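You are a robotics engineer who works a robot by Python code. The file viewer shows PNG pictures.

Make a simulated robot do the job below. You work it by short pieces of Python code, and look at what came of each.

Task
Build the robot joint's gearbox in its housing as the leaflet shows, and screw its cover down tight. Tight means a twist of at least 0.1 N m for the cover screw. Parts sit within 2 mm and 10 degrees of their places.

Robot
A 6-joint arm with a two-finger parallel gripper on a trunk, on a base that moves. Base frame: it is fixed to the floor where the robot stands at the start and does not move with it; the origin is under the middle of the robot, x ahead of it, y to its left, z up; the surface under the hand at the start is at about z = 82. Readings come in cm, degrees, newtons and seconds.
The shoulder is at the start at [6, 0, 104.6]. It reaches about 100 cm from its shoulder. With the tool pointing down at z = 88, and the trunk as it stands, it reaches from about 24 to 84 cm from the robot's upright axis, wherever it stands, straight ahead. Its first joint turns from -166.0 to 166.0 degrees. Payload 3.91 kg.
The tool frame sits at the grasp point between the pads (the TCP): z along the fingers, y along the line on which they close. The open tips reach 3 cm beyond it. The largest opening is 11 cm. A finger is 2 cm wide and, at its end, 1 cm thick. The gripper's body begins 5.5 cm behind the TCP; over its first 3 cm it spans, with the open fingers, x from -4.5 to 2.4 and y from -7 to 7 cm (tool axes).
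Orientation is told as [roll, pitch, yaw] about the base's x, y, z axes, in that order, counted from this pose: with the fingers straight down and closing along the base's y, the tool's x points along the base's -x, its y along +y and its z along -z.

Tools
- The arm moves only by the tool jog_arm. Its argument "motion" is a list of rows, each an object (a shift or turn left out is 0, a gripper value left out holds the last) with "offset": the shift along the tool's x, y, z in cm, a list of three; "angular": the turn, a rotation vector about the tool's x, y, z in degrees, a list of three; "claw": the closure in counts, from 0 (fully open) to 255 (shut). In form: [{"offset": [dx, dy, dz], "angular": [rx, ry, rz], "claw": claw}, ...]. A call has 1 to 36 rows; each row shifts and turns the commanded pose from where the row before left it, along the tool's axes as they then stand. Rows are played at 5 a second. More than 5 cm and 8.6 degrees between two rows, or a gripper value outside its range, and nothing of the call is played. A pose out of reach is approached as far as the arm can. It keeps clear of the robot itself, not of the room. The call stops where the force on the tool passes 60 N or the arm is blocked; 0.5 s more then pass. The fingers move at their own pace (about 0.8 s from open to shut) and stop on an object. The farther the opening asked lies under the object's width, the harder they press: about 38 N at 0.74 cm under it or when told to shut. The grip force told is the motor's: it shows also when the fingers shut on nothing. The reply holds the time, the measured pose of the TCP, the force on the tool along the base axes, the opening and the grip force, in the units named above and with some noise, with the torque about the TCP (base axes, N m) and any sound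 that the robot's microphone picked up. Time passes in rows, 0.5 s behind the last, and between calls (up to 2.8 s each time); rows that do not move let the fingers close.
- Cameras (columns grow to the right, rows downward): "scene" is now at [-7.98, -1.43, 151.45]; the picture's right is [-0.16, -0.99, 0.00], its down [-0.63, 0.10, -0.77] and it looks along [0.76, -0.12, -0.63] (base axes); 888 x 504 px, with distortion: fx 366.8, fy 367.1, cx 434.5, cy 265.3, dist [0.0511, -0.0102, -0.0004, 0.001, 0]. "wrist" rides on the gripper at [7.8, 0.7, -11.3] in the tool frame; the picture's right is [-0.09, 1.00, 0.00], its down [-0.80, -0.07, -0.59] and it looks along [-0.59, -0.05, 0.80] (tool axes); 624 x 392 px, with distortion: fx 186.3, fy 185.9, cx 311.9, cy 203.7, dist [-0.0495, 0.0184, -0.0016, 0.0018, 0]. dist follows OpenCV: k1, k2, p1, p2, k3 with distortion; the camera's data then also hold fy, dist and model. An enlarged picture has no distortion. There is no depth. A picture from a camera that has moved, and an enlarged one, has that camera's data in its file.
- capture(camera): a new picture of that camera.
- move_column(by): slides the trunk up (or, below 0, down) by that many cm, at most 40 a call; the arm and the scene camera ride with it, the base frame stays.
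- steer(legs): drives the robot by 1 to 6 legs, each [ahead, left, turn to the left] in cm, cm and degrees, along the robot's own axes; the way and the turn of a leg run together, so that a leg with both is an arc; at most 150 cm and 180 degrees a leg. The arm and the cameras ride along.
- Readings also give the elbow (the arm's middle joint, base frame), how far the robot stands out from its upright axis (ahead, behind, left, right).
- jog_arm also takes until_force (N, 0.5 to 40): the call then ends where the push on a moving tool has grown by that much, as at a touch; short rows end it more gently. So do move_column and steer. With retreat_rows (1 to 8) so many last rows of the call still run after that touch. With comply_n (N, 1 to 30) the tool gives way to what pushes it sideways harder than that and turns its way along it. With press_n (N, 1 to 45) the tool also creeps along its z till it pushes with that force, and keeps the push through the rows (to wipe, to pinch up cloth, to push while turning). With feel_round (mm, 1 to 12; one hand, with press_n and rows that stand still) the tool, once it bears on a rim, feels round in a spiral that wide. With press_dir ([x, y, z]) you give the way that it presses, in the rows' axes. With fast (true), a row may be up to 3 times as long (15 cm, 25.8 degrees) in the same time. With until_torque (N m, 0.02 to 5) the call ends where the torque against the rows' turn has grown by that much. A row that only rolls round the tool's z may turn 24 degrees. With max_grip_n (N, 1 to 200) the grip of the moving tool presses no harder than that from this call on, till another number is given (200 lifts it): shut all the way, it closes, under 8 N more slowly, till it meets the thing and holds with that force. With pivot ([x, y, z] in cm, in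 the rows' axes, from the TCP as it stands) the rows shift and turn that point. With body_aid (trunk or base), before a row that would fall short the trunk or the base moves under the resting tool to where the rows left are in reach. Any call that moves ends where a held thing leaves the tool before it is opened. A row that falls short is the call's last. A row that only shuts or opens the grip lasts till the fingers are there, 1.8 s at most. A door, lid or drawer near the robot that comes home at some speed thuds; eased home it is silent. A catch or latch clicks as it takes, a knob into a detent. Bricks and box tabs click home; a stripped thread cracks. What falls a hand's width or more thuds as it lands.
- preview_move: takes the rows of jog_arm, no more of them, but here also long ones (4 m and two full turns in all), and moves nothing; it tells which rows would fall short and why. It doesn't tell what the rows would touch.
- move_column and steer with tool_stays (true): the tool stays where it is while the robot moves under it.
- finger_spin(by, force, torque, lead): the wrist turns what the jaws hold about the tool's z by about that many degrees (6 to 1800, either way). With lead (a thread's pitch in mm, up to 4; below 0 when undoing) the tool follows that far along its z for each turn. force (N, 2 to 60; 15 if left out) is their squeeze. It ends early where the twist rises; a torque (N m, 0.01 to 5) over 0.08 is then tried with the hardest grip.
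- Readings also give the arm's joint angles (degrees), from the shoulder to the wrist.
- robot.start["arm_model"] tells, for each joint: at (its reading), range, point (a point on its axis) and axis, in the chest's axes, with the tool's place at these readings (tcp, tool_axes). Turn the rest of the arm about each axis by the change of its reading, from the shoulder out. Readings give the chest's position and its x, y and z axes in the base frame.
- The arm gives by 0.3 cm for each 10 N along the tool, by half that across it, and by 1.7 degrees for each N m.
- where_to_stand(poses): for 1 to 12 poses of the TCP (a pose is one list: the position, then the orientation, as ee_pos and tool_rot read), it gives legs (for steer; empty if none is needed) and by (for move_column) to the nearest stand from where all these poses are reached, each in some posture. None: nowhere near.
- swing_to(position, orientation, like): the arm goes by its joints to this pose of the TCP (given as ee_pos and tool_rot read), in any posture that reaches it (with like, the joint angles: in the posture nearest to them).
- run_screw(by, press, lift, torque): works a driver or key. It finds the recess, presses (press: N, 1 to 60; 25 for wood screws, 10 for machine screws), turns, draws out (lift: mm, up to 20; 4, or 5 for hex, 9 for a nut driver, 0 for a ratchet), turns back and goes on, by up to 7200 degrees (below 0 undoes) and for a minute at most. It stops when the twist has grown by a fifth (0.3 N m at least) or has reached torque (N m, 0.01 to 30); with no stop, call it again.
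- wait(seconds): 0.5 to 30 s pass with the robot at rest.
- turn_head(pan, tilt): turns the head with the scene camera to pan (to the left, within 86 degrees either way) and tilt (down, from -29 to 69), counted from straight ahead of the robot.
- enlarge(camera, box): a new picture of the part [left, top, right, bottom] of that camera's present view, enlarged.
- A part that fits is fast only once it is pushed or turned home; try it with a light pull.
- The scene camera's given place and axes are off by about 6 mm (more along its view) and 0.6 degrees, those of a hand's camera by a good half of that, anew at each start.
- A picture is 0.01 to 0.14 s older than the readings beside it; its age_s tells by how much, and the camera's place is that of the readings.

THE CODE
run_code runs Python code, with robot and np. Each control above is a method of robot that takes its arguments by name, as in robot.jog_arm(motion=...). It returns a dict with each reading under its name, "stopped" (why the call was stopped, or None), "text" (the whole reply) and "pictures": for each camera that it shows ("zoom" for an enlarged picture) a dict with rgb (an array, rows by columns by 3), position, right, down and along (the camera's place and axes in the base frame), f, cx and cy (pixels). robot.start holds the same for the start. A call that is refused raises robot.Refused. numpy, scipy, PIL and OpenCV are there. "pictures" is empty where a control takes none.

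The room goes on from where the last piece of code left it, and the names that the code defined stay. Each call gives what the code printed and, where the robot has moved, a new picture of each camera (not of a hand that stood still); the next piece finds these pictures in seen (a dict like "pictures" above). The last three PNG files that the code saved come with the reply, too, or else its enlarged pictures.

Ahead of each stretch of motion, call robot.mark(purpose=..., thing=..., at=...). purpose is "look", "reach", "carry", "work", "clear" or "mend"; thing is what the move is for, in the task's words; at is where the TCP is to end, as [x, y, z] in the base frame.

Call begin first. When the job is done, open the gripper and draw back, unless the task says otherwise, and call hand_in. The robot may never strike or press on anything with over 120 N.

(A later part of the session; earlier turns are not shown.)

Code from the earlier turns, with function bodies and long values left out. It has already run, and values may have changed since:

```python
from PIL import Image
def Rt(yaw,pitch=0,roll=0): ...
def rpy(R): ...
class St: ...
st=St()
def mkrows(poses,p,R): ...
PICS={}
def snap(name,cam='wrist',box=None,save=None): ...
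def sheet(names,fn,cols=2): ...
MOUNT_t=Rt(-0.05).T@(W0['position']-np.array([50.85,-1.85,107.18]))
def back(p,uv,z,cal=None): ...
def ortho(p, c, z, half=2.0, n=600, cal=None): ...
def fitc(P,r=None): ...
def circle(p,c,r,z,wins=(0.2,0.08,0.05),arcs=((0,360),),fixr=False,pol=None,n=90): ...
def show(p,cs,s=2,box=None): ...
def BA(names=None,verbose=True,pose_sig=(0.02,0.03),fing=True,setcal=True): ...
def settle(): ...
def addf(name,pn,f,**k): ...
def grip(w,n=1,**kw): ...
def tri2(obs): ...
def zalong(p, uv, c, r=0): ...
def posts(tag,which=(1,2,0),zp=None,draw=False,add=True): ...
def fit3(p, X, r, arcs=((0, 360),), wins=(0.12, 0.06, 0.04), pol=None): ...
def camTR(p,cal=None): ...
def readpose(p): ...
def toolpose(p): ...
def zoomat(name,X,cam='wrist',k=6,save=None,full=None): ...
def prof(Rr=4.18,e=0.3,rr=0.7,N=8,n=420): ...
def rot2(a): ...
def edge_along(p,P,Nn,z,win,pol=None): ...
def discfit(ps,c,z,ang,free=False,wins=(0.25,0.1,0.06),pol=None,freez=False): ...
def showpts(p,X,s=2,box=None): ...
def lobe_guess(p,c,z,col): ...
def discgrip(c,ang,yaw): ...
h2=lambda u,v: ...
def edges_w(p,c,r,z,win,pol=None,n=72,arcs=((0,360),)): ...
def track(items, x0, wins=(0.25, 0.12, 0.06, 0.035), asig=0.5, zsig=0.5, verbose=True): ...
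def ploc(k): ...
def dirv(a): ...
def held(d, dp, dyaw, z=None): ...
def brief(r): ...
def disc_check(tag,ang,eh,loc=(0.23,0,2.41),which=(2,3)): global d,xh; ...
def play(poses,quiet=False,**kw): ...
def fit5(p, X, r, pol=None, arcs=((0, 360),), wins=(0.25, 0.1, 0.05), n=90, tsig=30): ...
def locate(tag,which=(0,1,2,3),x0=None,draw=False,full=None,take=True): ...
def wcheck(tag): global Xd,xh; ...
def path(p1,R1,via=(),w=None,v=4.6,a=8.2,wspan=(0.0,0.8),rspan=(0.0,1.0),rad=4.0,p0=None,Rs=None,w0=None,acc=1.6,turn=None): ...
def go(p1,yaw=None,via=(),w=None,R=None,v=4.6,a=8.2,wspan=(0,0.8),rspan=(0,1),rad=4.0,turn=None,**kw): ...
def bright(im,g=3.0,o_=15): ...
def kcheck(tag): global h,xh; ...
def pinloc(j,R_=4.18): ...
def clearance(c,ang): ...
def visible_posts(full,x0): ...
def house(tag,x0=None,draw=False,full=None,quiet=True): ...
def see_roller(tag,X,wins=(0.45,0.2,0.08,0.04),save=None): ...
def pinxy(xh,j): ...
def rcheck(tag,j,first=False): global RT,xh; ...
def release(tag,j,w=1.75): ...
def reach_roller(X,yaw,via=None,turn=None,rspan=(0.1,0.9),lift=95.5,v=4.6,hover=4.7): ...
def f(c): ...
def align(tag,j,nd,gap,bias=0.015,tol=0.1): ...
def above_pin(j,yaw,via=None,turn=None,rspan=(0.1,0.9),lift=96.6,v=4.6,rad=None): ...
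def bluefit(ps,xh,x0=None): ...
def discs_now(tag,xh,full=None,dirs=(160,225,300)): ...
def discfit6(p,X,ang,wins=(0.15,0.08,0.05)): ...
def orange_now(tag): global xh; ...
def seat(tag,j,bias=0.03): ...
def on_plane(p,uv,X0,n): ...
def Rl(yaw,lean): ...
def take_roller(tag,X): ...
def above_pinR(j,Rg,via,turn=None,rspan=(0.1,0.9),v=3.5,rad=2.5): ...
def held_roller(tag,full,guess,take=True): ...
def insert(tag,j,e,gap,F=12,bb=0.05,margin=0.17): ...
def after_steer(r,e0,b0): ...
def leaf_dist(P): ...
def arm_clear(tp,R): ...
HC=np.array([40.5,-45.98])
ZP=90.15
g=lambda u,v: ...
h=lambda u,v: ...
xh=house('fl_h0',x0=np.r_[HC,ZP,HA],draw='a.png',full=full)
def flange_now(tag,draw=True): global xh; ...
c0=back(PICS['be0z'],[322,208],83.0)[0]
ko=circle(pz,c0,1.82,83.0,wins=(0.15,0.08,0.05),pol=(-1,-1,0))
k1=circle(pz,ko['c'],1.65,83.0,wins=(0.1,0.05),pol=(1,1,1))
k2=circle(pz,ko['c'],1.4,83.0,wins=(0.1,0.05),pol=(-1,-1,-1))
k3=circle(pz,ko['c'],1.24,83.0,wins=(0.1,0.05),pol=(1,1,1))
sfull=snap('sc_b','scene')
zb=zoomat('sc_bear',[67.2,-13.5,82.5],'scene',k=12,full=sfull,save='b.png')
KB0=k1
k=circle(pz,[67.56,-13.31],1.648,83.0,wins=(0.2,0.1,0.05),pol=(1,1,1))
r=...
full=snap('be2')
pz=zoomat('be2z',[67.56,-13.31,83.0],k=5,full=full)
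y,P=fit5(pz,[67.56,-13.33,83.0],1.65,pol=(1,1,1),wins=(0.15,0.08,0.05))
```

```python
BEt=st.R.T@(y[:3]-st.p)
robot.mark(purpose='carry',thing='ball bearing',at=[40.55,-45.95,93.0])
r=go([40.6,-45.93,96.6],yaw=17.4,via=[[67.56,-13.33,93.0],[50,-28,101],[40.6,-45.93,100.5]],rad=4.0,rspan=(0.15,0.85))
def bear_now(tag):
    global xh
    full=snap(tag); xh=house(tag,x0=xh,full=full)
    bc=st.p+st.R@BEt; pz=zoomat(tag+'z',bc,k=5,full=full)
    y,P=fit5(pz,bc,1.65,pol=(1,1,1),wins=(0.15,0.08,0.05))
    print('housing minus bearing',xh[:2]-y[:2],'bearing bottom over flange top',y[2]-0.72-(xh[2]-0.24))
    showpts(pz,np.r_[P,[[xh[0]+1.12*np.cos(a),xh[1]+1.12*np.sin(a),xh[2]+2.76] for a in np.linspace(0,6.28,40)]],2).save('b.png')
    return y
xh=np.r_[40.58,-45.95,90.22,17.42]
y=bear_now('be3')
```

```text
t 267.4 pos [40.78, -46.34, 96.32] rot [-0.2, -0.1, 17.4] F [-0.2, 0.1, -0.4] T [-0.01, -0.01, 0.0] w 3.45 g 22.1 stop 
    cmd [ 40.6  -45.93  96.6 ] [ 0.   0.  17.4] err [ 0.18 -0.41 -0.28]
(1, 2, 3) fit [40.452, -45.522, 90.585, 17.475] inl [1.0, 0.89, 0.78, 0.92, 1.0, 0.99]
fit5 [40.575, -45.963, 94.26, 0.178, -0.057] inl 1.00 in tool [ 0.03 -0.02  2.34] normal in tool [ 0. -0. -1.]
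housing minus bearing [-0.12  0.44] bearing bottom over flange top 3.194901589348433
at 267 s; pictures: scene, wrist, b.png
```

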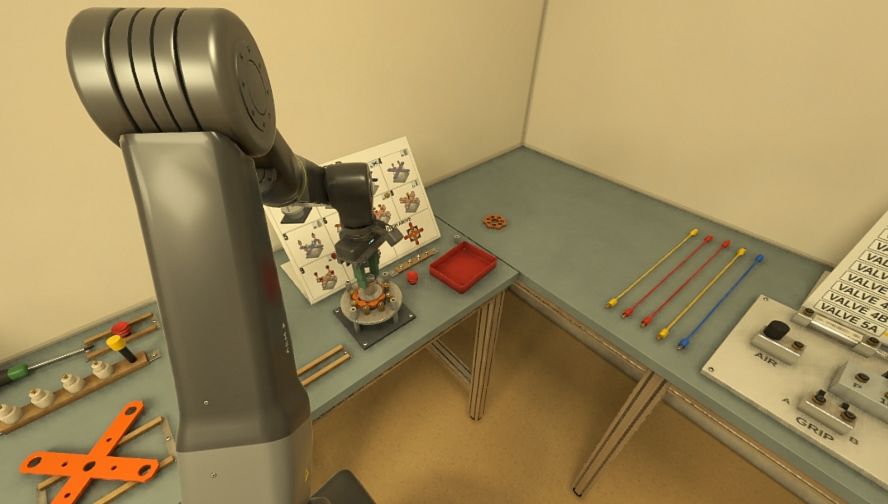

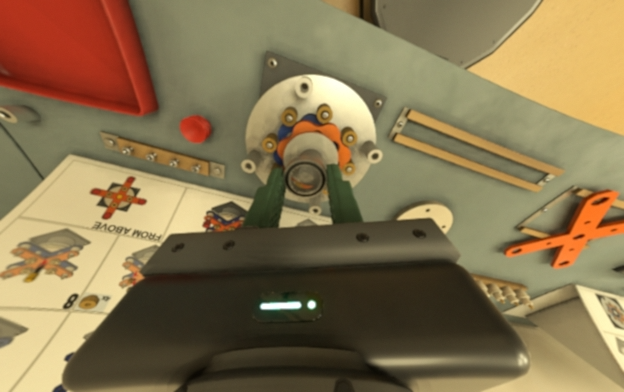

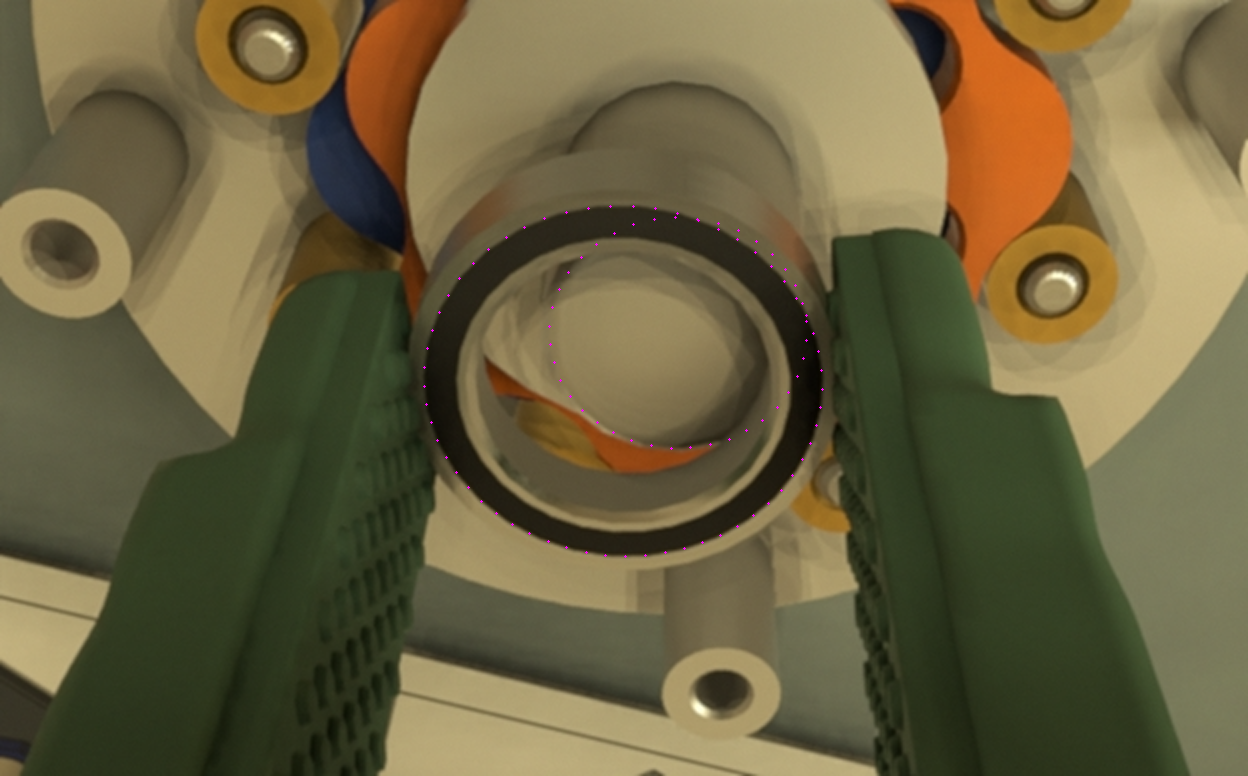

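```python
r=go(st.p+[-0.08,0.30,0.0],v=0.3,until_force=5)
y=bear_now('be4')
```

```text
t 268.1 pos [40.6, -45.9, 96.34] rot [-0.2, -0.1, 17.4] F [-0.3, 0.4, -0.1] T [-0.01, 0.01, -0.01] w 3.45 g 22.2 stop 
    cmd [ 40.52 -45.63  96.6 ] [ 0.   0.  17.4] err [ 0.08 -0.27 -0.26]
(1, 2, 3) fit [40.492, -45.702, 90.567, 17.436] inl [1.0, 0.89, 0.79, 0.89, 1.0, 0.96]
fit5 [40.494, -45.662, 94.261, 0.149, -0.072] inl 1.00 in tool [ 0.03 -0.02  2.34] normal in tool [ 0. -0. -1.]
housing minus bearing [-0.   -0.04] bearing bottom over flange top 3.2142105686330353
at 268 s; pictures: scene, wrist, b.png
```

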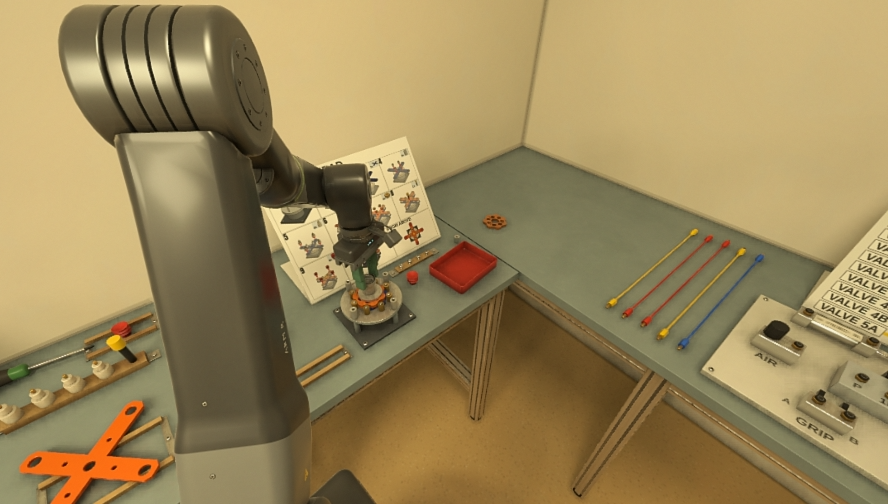

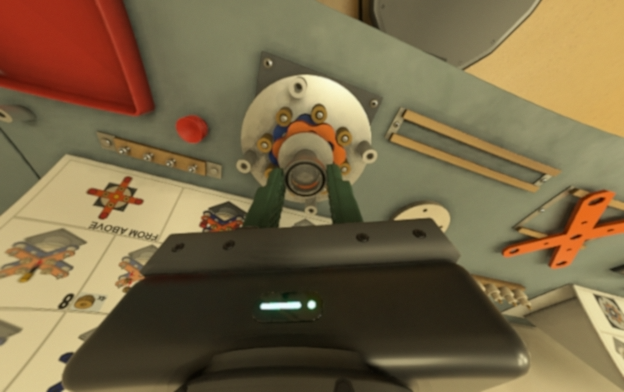

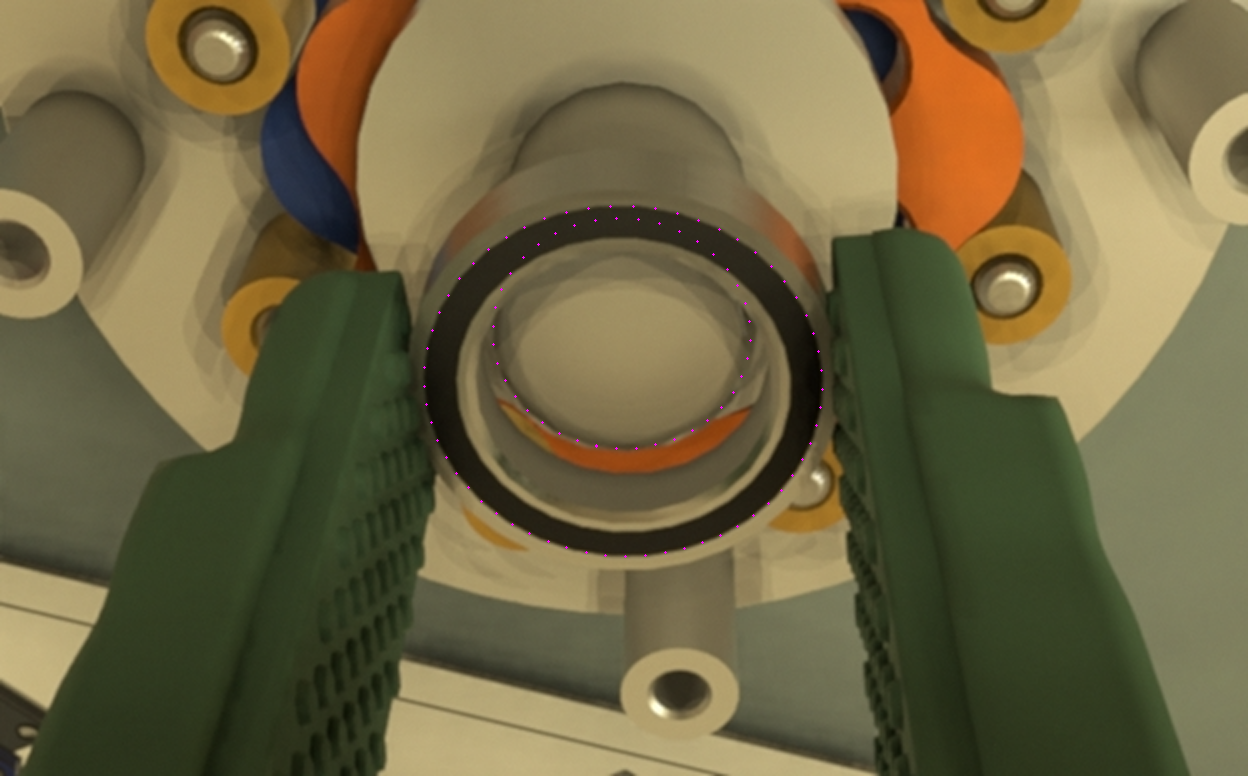

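```python
r=go(st.p+[0.0,-0.05,-1.0],v=0.25,until_force=8)
y=bear_now('be5')
```

```text
t 269.6 pos [40.73, -45.68, 95.36] rot [-0.2, 0.0, 17.4] F [-1.6, -2.1, 0.5] T [-0.05, 0.05, 0.04] w 3.45 g 22.1 stop 
    cmd [ 40.52 -45.68  95.6 ] [ 0.   0.  17.4] err [ 0.21  0.   -0.24]
(1, 2, 3) fit [40.487, -45.827, 90.524, 17.46] inl [1.0, 0.85, 0.81, 0.88, 1.0, 1.0]
fit5 [40.495, -45.713, 93.262, 0.195, -0.04] inl 1.00 in tool [ 0.03 -0.02  2.34] normal in tool [ 0. -0. -1.]
housing minus bearing [-0.01 -0.11] bearing bottom over flange top 2.2579367265944796
at 270 s; pictures: scene, wrist, b.png
```

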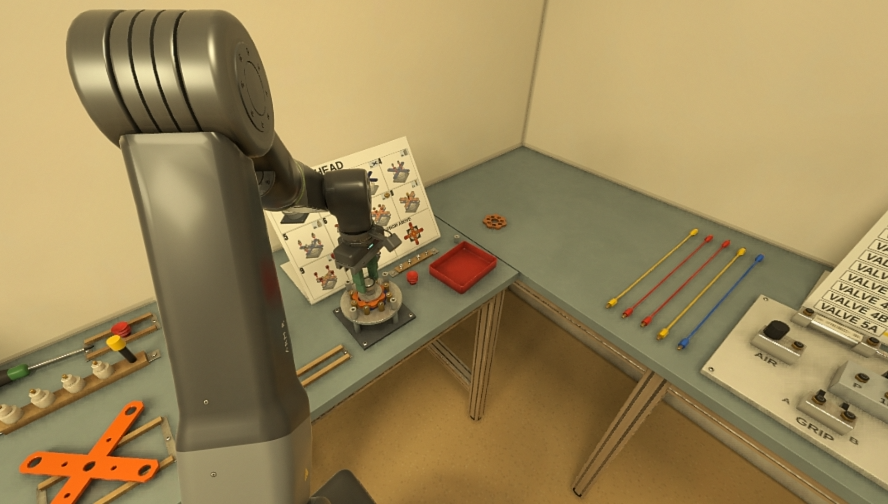

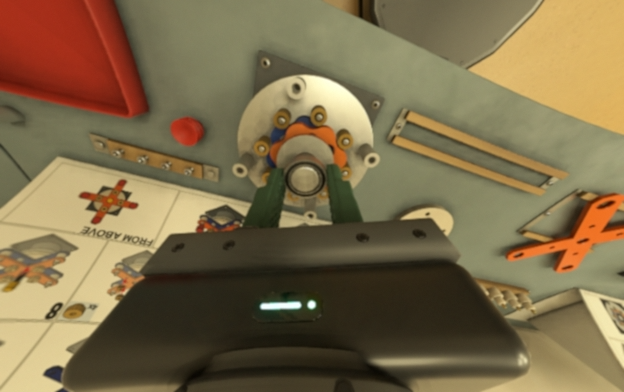

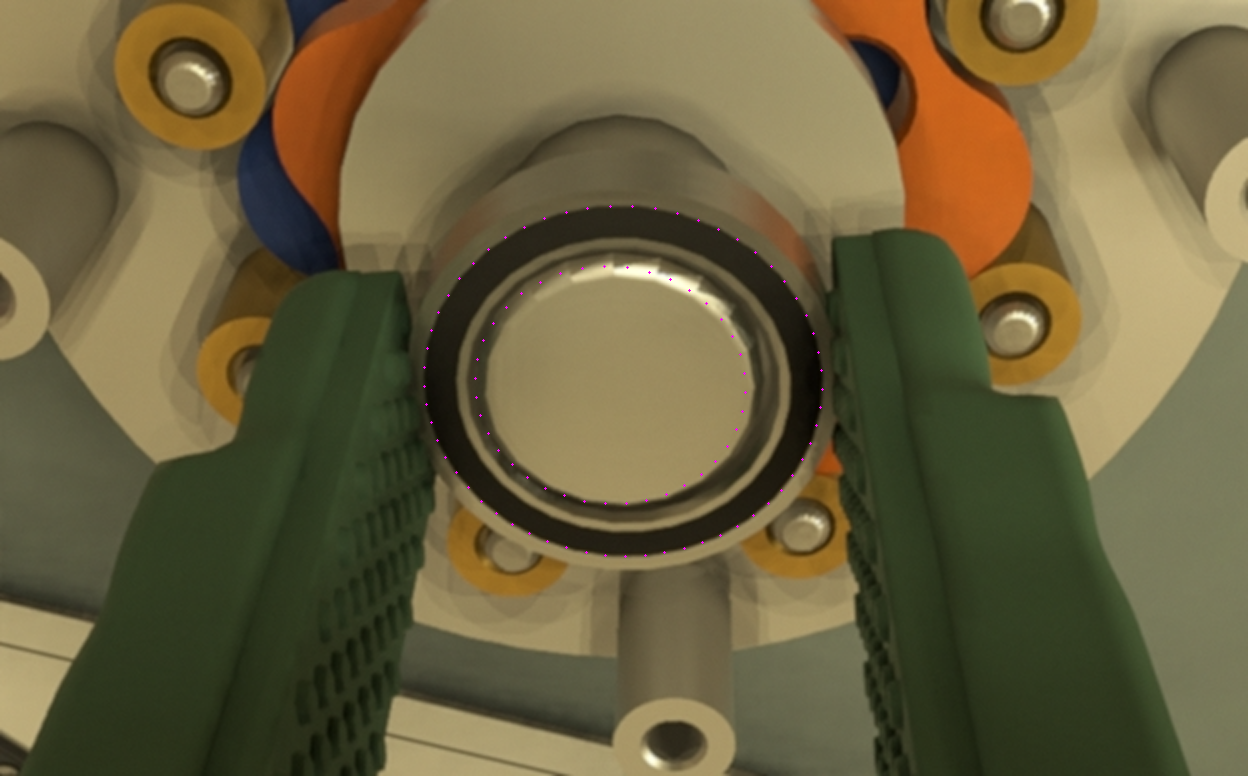

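```python
p0=st.p.copy()
r=go(p0+[-0.05,-0.16,-2.6],via=[p0+[-0.04,-0.14,-0.5]],rad=0.2,v=0.35,until_force=8)
y=bear_now('be6')
```

```text
t 272.0 pos [40.51, -45.98, 93.22] rot [-0.1, -0.1, 17.4] F [-0.3, 1.9, 5.5] T [0.11, 0.1, 0.0] w 3.45 g 21.6 stop stopped in row 8: the force on the tool changed by as much as was asked; the commanded pose now lies on the row's line, as far along as the tool got
    cmd [ 40.47 -45.84  93.22] [ 0.   0.  17.4] err [ 0.04 -0.14  0.  ]
(1, 2, 3) fit [40.509, -45.839, 90.319, 17.464] inl [1.0, 0.82, 0.82, 0.89, 1.0, 0.96]
fit5 [40.45, -45.869, 90.881, 0.37, -0.299] inl 0.76 in tool [ 0.03 -0.02  2.34] normal in tool [ 0.01 -0.   -1.  ]
housing minus bearing [0.06 0.03] bearing bottom over flange top 0.08223203209163898
at 272 s; pictures: scene, wrist, b.png
```

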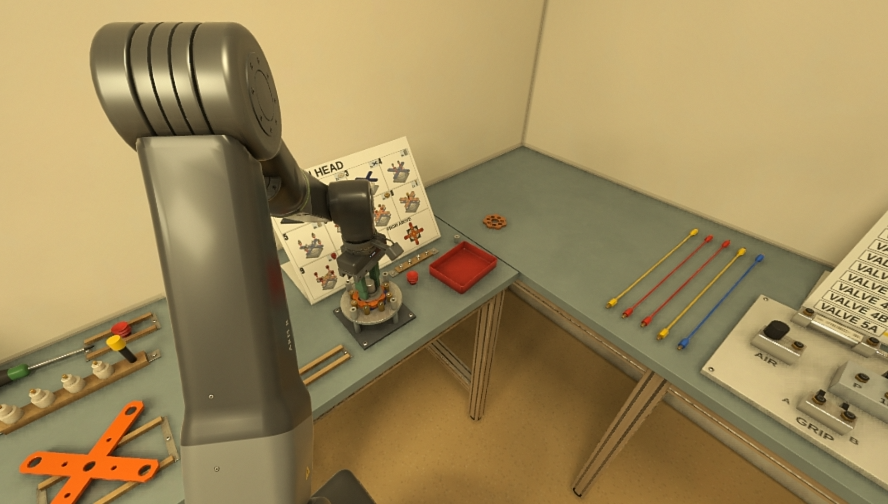

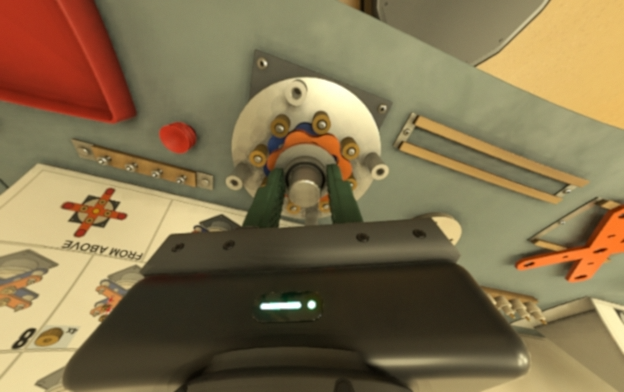

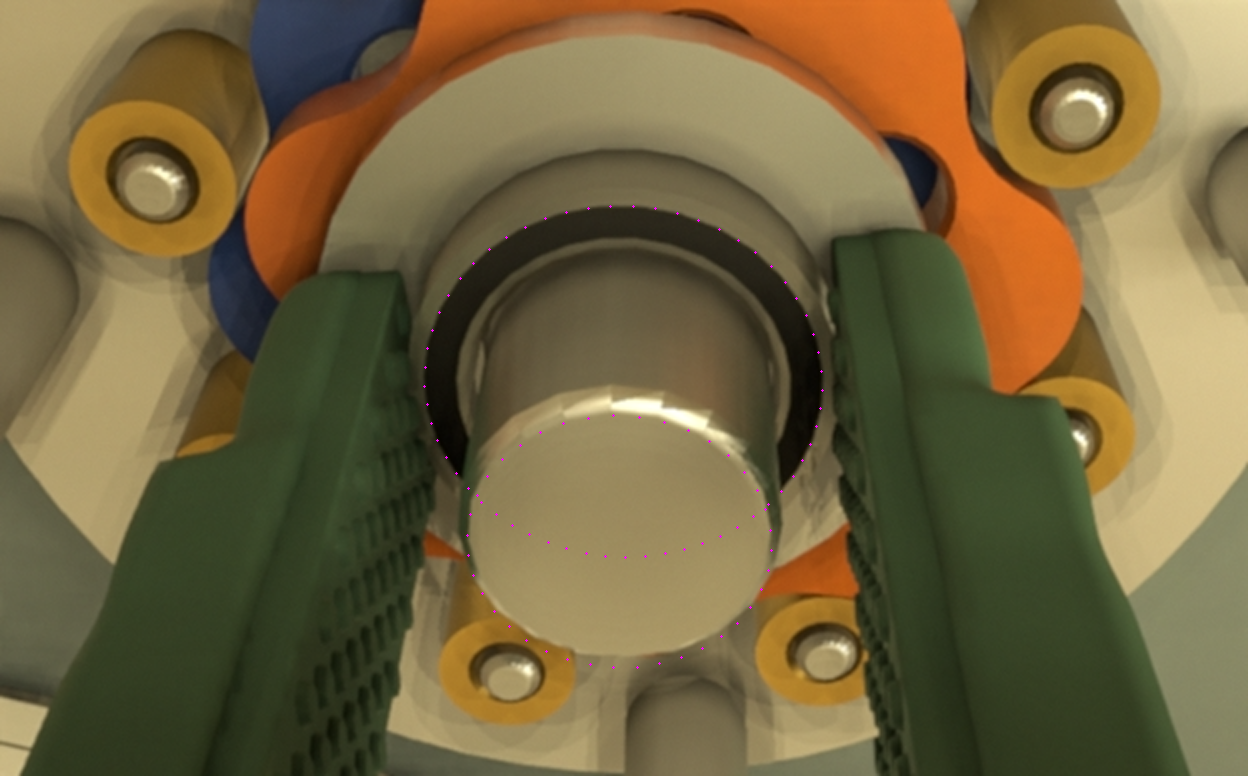

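```python
pa,pb=PICS['be0c'],PICS['be1c']
c0=back(pa,[305,207],83.9)[0]; print(c0)
ka=circle(pa,c0,2.4,83.9,wins=(0.35,0.15,0.06),arcs=((-130,60),),pol=(1,1,0)); print(ka['c'],ka['r'],ka['inl'])
kb=circle(pb,ka['c'],ka['r'],83.9,wins=(0.35,0.15,0.06),arcs=((-130,60),),pol=(1,1,0)); print(kb['c'],kb['r'],kb['inl'])
for z in (83.5,83.7,83.9,84.1,84.3):
    a,_=fitc(back(pa,ka['uv'],z)); b,_=fitc(back(pb,kb['uv'],z)); print(z,a,b)
sheet([show(pa,[ka],2),show(pb,[kb],2)],'a.png',1)
```

```text
[ 70.79 -28.07  83.9 ]
[ 70.91 -28.09] 2.380789110964867 0.851063829787234
[ 70.93 -28.16] 2.3985947935117453 0.9148936170212766
83.5 [ 71.16 -28.41   2.43] [ 71.26 -28.62   2.47]
83.7 [ 71.04 -28.25   2.41] [ 71.1  -28.39   2.43]
83.9 [ 70.91 -28.09   2.38] [ 70.93 -28.16   2.4 ]
84.1 [ 70.78 -27.94   2.36] [ 70.77 -27.93   2.36]
84.3 [ 70.65 -27.78   2.33] [ 70.6  -27.71   2.33]
at 272 s; pictures: a.png
```

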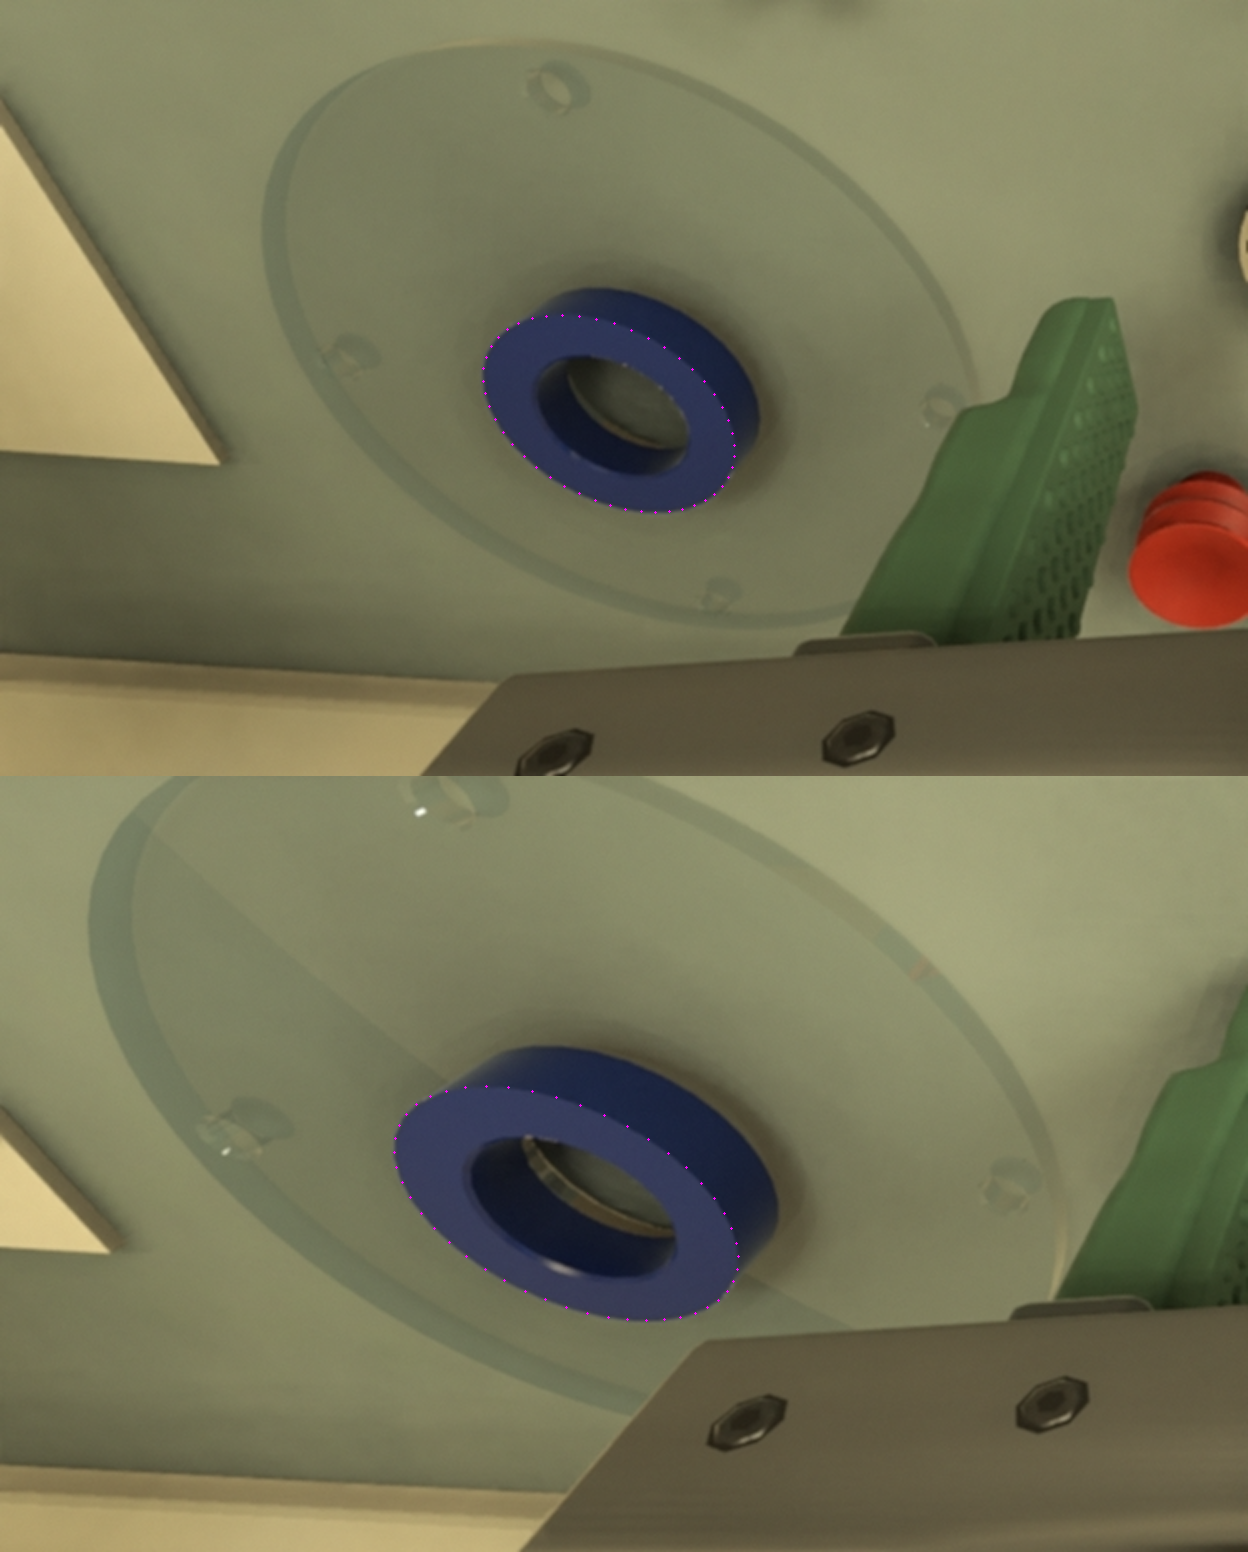

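```python
CC=np.array([70.78,-27.94])
for z in (82.5,82.6,82.7):
    X=back(pa,np.array([[557,86],[353,356],[943,405],[720,596]])/2-0.25,z); d=X[:,:2]-CC
    print(z,np.linalg.norm(d,axis=1),np.degrees(np.arctan2(d[:,1],d[:,0]))%90, X[:,:2].mean(0))
X=back(pa,np.array([[220,464],[0,100],[0,452]])/2,82.45); print('leaflet foot',X)
X=back(pa,np.array([[0,655],[490,683]])/2,82.4); print('wall',X)
ang=np.mean(np.degrees(np.arctan2(d[:,1],d[:,0]))%90)
cs=[(*CC,82.8,7.0),(*CC,82.35,7.0),(*CC,82.8,2.36),(*CC,84.1,1.45),(*CC,84.1,1.35)]+[(*(CC+6.24*dirv(ang+90*k)),82.8,0.35) for k in range(4)]
show(pa,cs,2).save('a.png')
```

```text
82.5 [6.15 6.09 6.14 6.27] [84.45 84.83 84.23 84.07] [ 70.83 -27.94]
82.6 [6.18 6.   6.18 6.17] [83.83 84.21 84.84 84.69] [ 70.77 -27.87]
82.7 [6.22 5.9  6.21 6.07] [83.21 83.57 85.44 85.32] [ 70.71 -27.8 ]
leaflet foot [[ 73.07 -38.56  82.45]
 [ 65.   -37.58  82.45]
 [ 72.76 -43.27  82.45]]
wall [[ 79.21 -48.05  82.4 ]
 [ 80.25 -35.85  82.4 ]]
at 272 s; pictures: a.png
```

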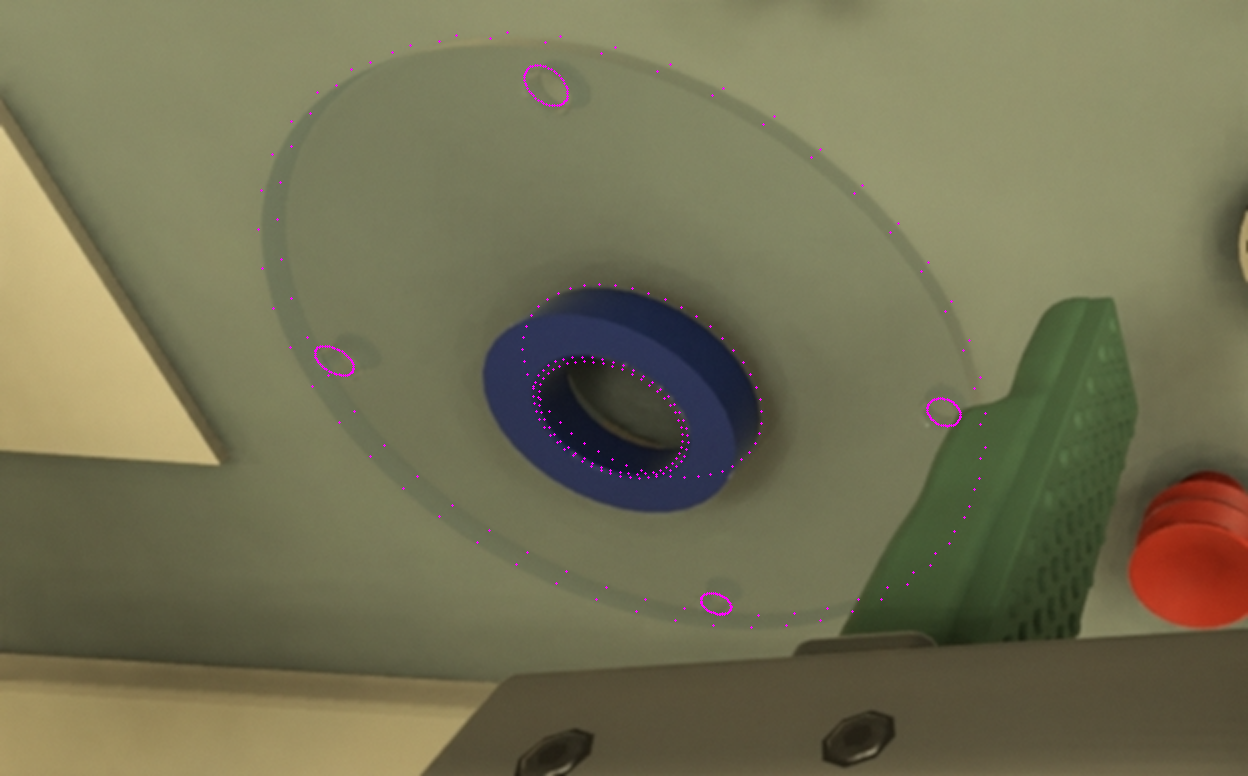

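```python
def arm_clear(tp,R,sh=(5.16,-8.62),det=False):
    a=np.linspace(0,2*np.pi,24)
    W=tp-R[:,2]*20.5; d=W[:2]-np.array(sh); az=np.degrees(np.arctan2(d[1],d[0])+np.arcsin(6.5/np.linalg.norm(d))); fw=np.r_[dirv(az),0]
    ax=np.cross(R[:,2],fw); ax*=np.sign(np.cross(fw,ax)[2]); ax/=np.linalg.norm(ax); up=np.cross(fw,ax)
    pts=np.concatenate([W+ax*o_+4.7*(np.cos(a)[:,None]*fw+np.sin(a)[:,None]*up) for o_ in (-4.7,0,4.5,8,11)]+[tp-R[:,2]*h+4.5*(np.cos(a)[:,None]*R[:,0]+np.sin(a)[:,None]*R[:,1]) for h in (12,15,18)])
    body=np.array([[x,y,z] for x,y,z in [(2.4,6.5,-5.5),(2.4,-6.5,-5.5),(-2.4,6.5,-5.5),(-2.4,-6.5,-5.5),(2.4,0,-5.5),(2.4,3,-5.5),(2.4,-3,-5.5),(-4.5,3,-6),(-4.5,-3,-6),(2.8,5.6,-9),(2.8,-5.6,-9),(1,3,1),(1,-3,1),(1,2.4,3),(1,-2.4,3)]])@R.T+tp
    cam=(MOUNT_t+np.array([[x,y,z] for x in (-2,2.5) for y in (-2,2) for z in (-3,1)]))@R.T+tp
    return round(leaf_dist(pts),1),round(leaf_dist(body),1),round(leaf_dist(cam),1),round(np.linalg.norm(d),1)
P=path([70.3,-27.8,90.0],Rt(-5.6),via=[[40.47,-45.84,100.5],[48,-31,100.5],[66,-26.5,96]],w=6.2,wspan=(0.15,0.8),rspan=(0.15,0.9),rad=4.5)
for q,Q,w in P: print(q,arm_clear(q,Q))
print(arm_clear(np.array([70.78,-27.94,86.0]),Rt(-5.6)))
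print(robot.preview_move(motion=mkrows(P+[(np.array([70.78,-27.94,86.0]),Rt(-5.6),None)],st.p,st.R))['text'])
# check the arm model against the scene picture
sf=snap('sc_chk','scene'); a=np.linspace(0,2*np.pi,24); tp,R=st.p,st.R
W=tp-R[:,2]*20.5; d=W[:2]-np.array((5.16,-8.62)); az=np.degrees(np.arctan2(d[1],d[0])+np.arcsin(6.5/np.linalg.norm(d))); fw=np.r_[dirv(az),0]
ax=np.cross(R[:,2],fw); ax*=np.sign(np.cross(fw,ax)[2]); ax/=np.linalg.norm(ax); up=np.cross(fw,ax)
pts=np.concatenate([W+ax*o_+4.7*(np.cos(a)[:,None]*fw+np.sin(a)[:,None]*up) for o_ in (-4.7,11)])
pz=zoomat('sc_chkz',tp+[0,0,12],'scene',k=3,full=sf)
showpts(pz,pts,1).save('a.png')
```

```text
[ 40.47 -45.84  94.67] (np.float64(18.8), np.float64(16.3), np.float64(27.2), np.float64(51.3))
[ 40.55 -45.69  97.55] (np.float64(20.2), np.float64(17.7), np.float64(28.6), np.float64(51.2))
[ 41.88 -43.07 100.37] (np.float64(21.1), np.float64(18.2), np.float64(29.2), np.float64(50.3))
[ 43.84 -39.2  100.5 ] (np.float64(20.6), np.float64(16.9), np.float64(28.0), np.float64(49.3))
[ 45.8  -35.33 100.5 ] (np.float64(19.2), np.float64(15.6), np.float64(26.7), np.float64(48.6))
[ 48.38 -31.89 100.26] (np.float64(17.5), np.float64(13.8), np.float64(24.8), np.float64(49.1))
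[ 52.14 -29.97  99.46] (np.float64(14.7), np.float64(11.0), np.float64(21.7), np.float64(51.6))
[ 56.24 -28.94  98.44] (np.float64(11.6), np.float64(7.7), np.float64(18.4), np.float64(55.0))
[ 60.33 -27.92  97.42] (np.float64(9.1), np.float64(4.7), np.float64(15.5), np.float64(58.4))
[ 64.36 -27.07  96.09] (np.float64(7.4), np.float64(3.9), np.float64(13.0), np.float64(62.0))
[ 67.75 -27.09  93.44] (np.float64(5.9), np.float64(4.1), np.float64(10.8), np.float64(65.3))
[ 69.47 -27.55  91.16] (np.float64(5.4), np.float64(4.6), np.float64(9.4), np.float64(67.0))
[ 70.3 -27.8  90. ] (np.float64(5.4), np.float64(4.8), np.float64(8.9), np.float64(67.9))
(np.float64(5.6), np.float64(6.1), np.float64(8.8), np.float64(68.4))
every row is in reach
at 272 s; pictures: scene, wrist, a.png
```

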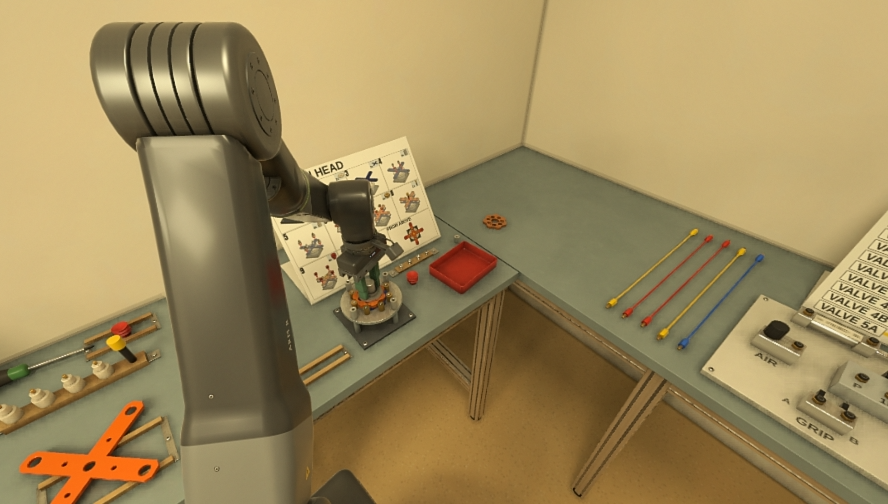

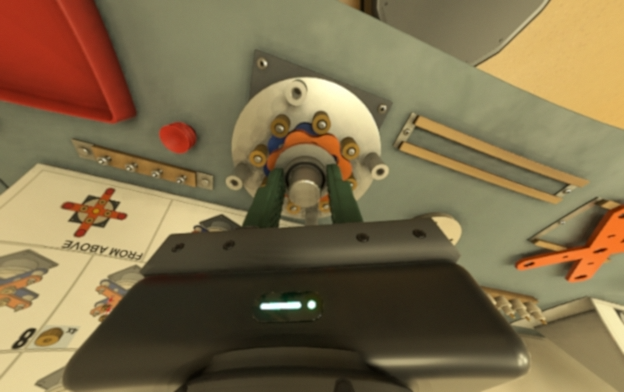

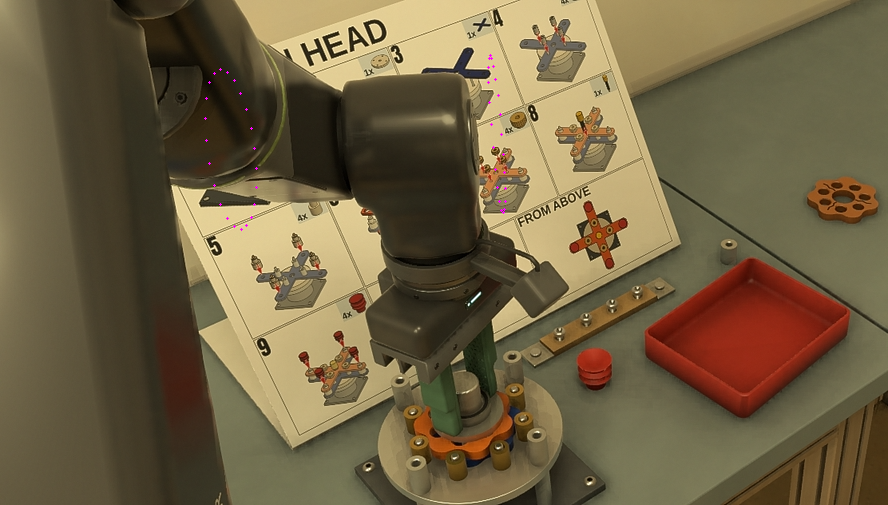

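```python
robot.mark(purpose='clear',thing='ball bearing',at=[40.47,-45.84,98.5])
r=play([(st.p+[0,0,0.12],st.R.copy(),4.6),(st.p+[0,0,0.15],st.R.copy(),4.6),(st.p+[0,0,0.18],st.R.copy(),4.6)],max_grip_n=200)
robot.mark(purpose='reach',thing='cover',at=[70.8,-27.95,86.05])
r=go([70.4,-27.8,90.0],yaw=-5.6,via=[[40.47,-45.84,100.8],[48,-30,100.5],[66,-25.8,96]],w=6.2,wspan=(0.15,0.8),rspan=(0.15,0.9),rad=4.0)
full=snap('cv0'); pz=zoomat('cv0z',[*CC,83],k=2.6,full=full,save='a.png')
sfull=snap('sc_c0','scene'); zz=zoomat('sc_c0z',[*HC,ZP],'scene',k=10,full=sfull,save='b.png')
```

```text
t 273.2 pos [40.5, -46.06, 93.28] rot [-0.1, 0.0, 17.4] F [0.7, 0.1, 0.0] T [-0.02, 0.0, -0.03] w 4.68 g 0.1 stop 
    cmd [ 40.47 -45.84  93.4 ] [ 0.   0.  17.4] err [ 0.03 -0.22 -0.12]
t 276.4 pos [70.63, -27.76, 90.0] rot [0.0, 0.2, -5.4] F [-0.5, -0.2, 0.1] T [0.01, -0.03, -0.01] w 6.25 g 0.0 stop 
    cmd [ 70.4 -27.8  90. ] [ 0.   0.  -5.6] err [0.23 0.04 0.  ]
at 276 s; pictures: scene, wrist, a.png, b.png
```

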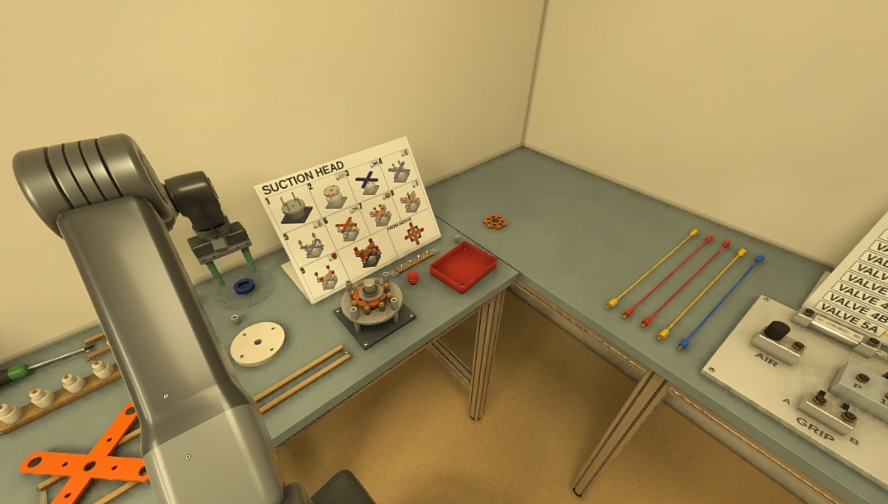

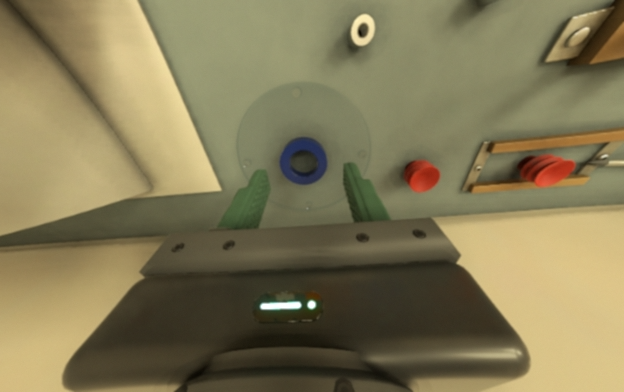

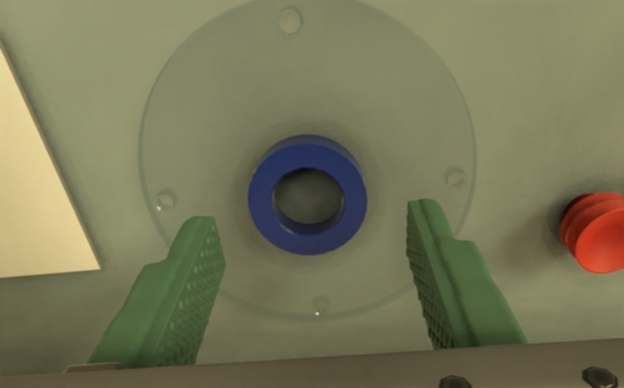

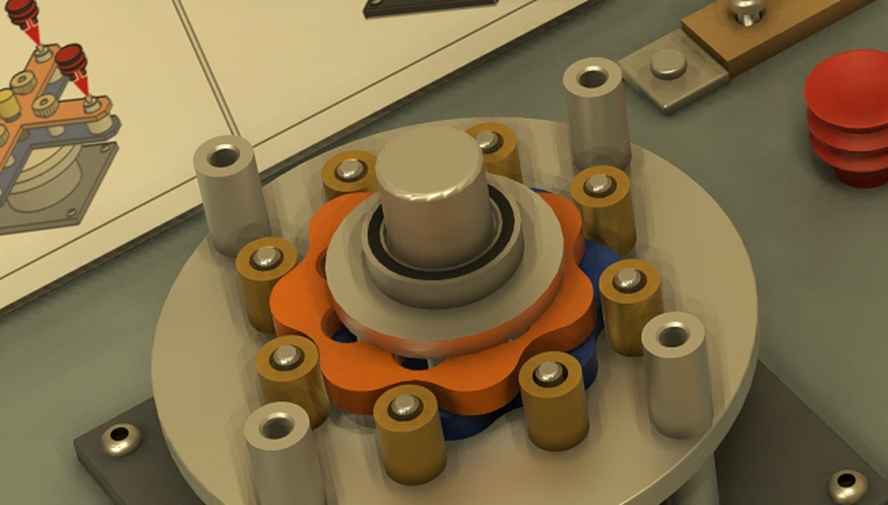

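```python
def stretch(im,lo=0.5,hi=99.5):
    a=np.asarray(im).astype(float); l=np.percentile(a,lo,axis=(0,1)); h=np.percentile(a,hi,axis=(0,1))
    return Image.fromarray(np.clip((a-l)/(h-l+1e-6)*255,0,255).astype(np.uint8))
def avgzoom(name,X,full,k=6,n=4,cam='wrist'):
    ps=[zoomat(name,X,cam,k=k,full=full) for i in range(n)]
    p=ps[-1]; p['rgb']=np.clip(np.mean([q['rgb'].astype(float) for q in ps],0)+0.5,0,255).astype(np.uint8); return p
full=PICS['cv0']
c0=back(PICS['cv0z'],[308,199],83.7)[0]
ph=zoomat('cv0h',c0,k=6,full=full)
kh=circle(ph,c0,2.38,83.7,wins=(0.3,0.12,0.05),arcs=((-95,85),),pol=(1,1,0)); print(kh['c'],kh['r'],kh['inl'])
ki=circle(ph,kh['c'],1.38,83.7,wins=(0.2,0.1,0.05),arcs=((100,250),),pol=(-1,-1,0)); print(ki['c'],ki['r'],ki['inl'])
ims=[]
for k in range(4):
    X=np.r_[kh['c']+6.24*dirv(-5.6+90*k),82.4]
    p=avgzoom('cv0_H%d'%k,X,full); ims.append(stretch(ortho(p,X,82.4,0.9,450)))
sheet(ims,'a.png',4); show(ph,[kh,ki,(*kh['c'],82.4,kh['r'])],2).save('b.png')
```

```text
[ 70.73 -28.16] 2.391082677813987 1.0
[ 70.87 -28.17] 1.506895062194329 0.4594594594594595
at 276 s; pictures: a.png, b.png
```

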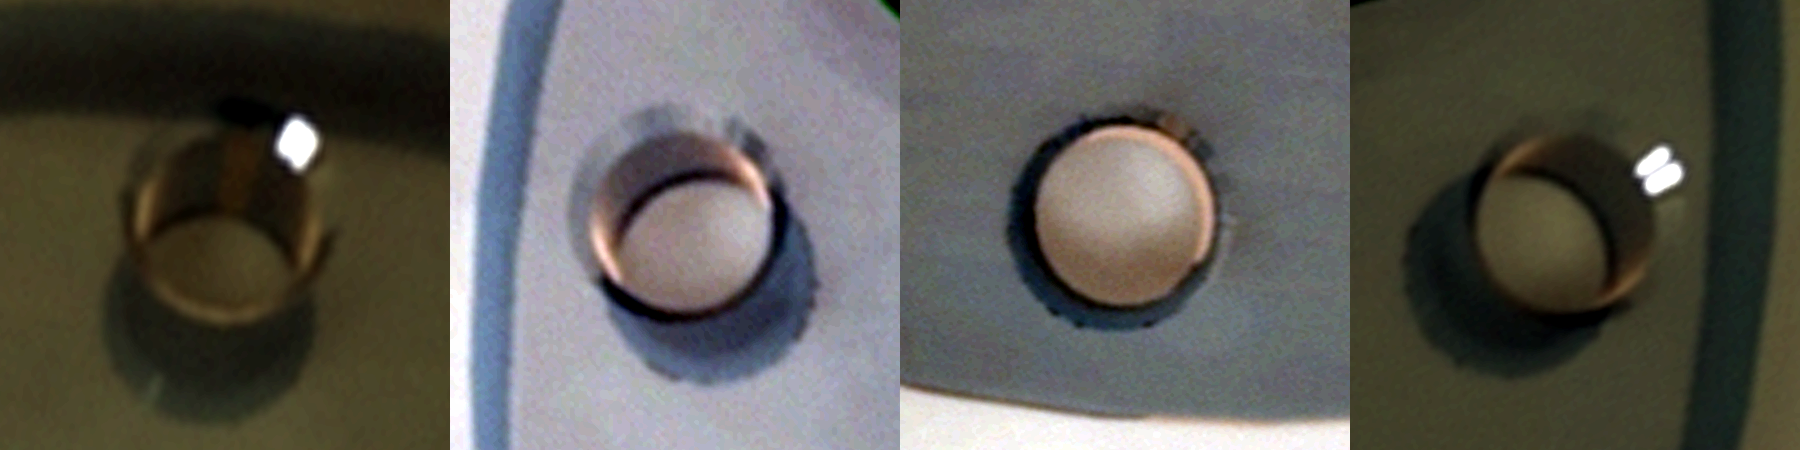

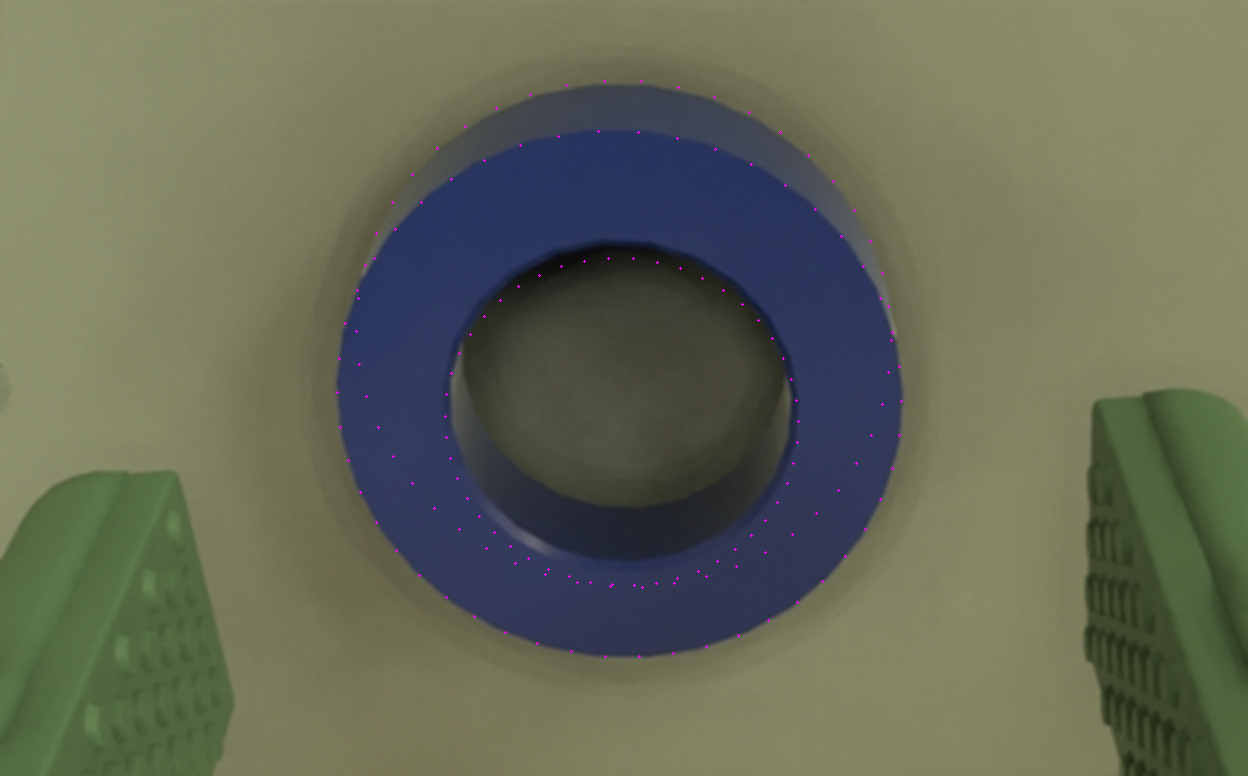

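```python
def hub_fit(tag,c,z,full=None,draw=None):
    full=full or snap(tag); ph=zoomat(tag+'h',[*c[:2],z],k=4.5,full=full); yw=rpy(st.R)[2]
    k=fit3(ph,[*c[:2],z],2.4,arcs=((yw-65,yw+65),),wins=(0.3,0.12,0.05),pol=(1,1,0))
    k2=circle(ph,k['c'],2.4,k['z'],wins=(0.12,0.05),arcs=((yw-65,yw+65),(yw+125,yw+235)),pol=None)
    print('hub',k['c'],round(k['z'],3),round(k['inl'],2),'| both arcs',k2['c'],round(k2['r'],3),round(k2['inl'],2))
    if draw: show(ph,[k2],2).save(draw)
    return k,k2
r=go([70.72,-28.16,85.75],via=[[70.72,-28.16,88.0]],rad=1.5,v=1.6,w=5.8,until_force=5)
k,k2=hub_fit('cv1',[70.73,-28.16],83.67,draw='a.png')
print(st.R.T@(np.r_[k2['c'],k2['z']]-st.p))
```

```text
t 278.5 pos [70.86, -28.13, 85.57] rot [-0.4, 0.0, -5.6] F [-0.7, -0.1, -0.2] T [0.02, 0.02, 0.03] w 5.83 g 0.0 stop 
    cmd [ 70.72 -28.16  85.75] [ 0.   0.  -5.6] err [ 0.14  0.03 -0.18]
hub [ 70.8  -28.22] 83.734 1.0 | both arcs [ 70.8  -28.22] 2.402 1.0
[-0.08 -0.05  2.02]
at 279 s; pictures: scene, wrist, a.png
```

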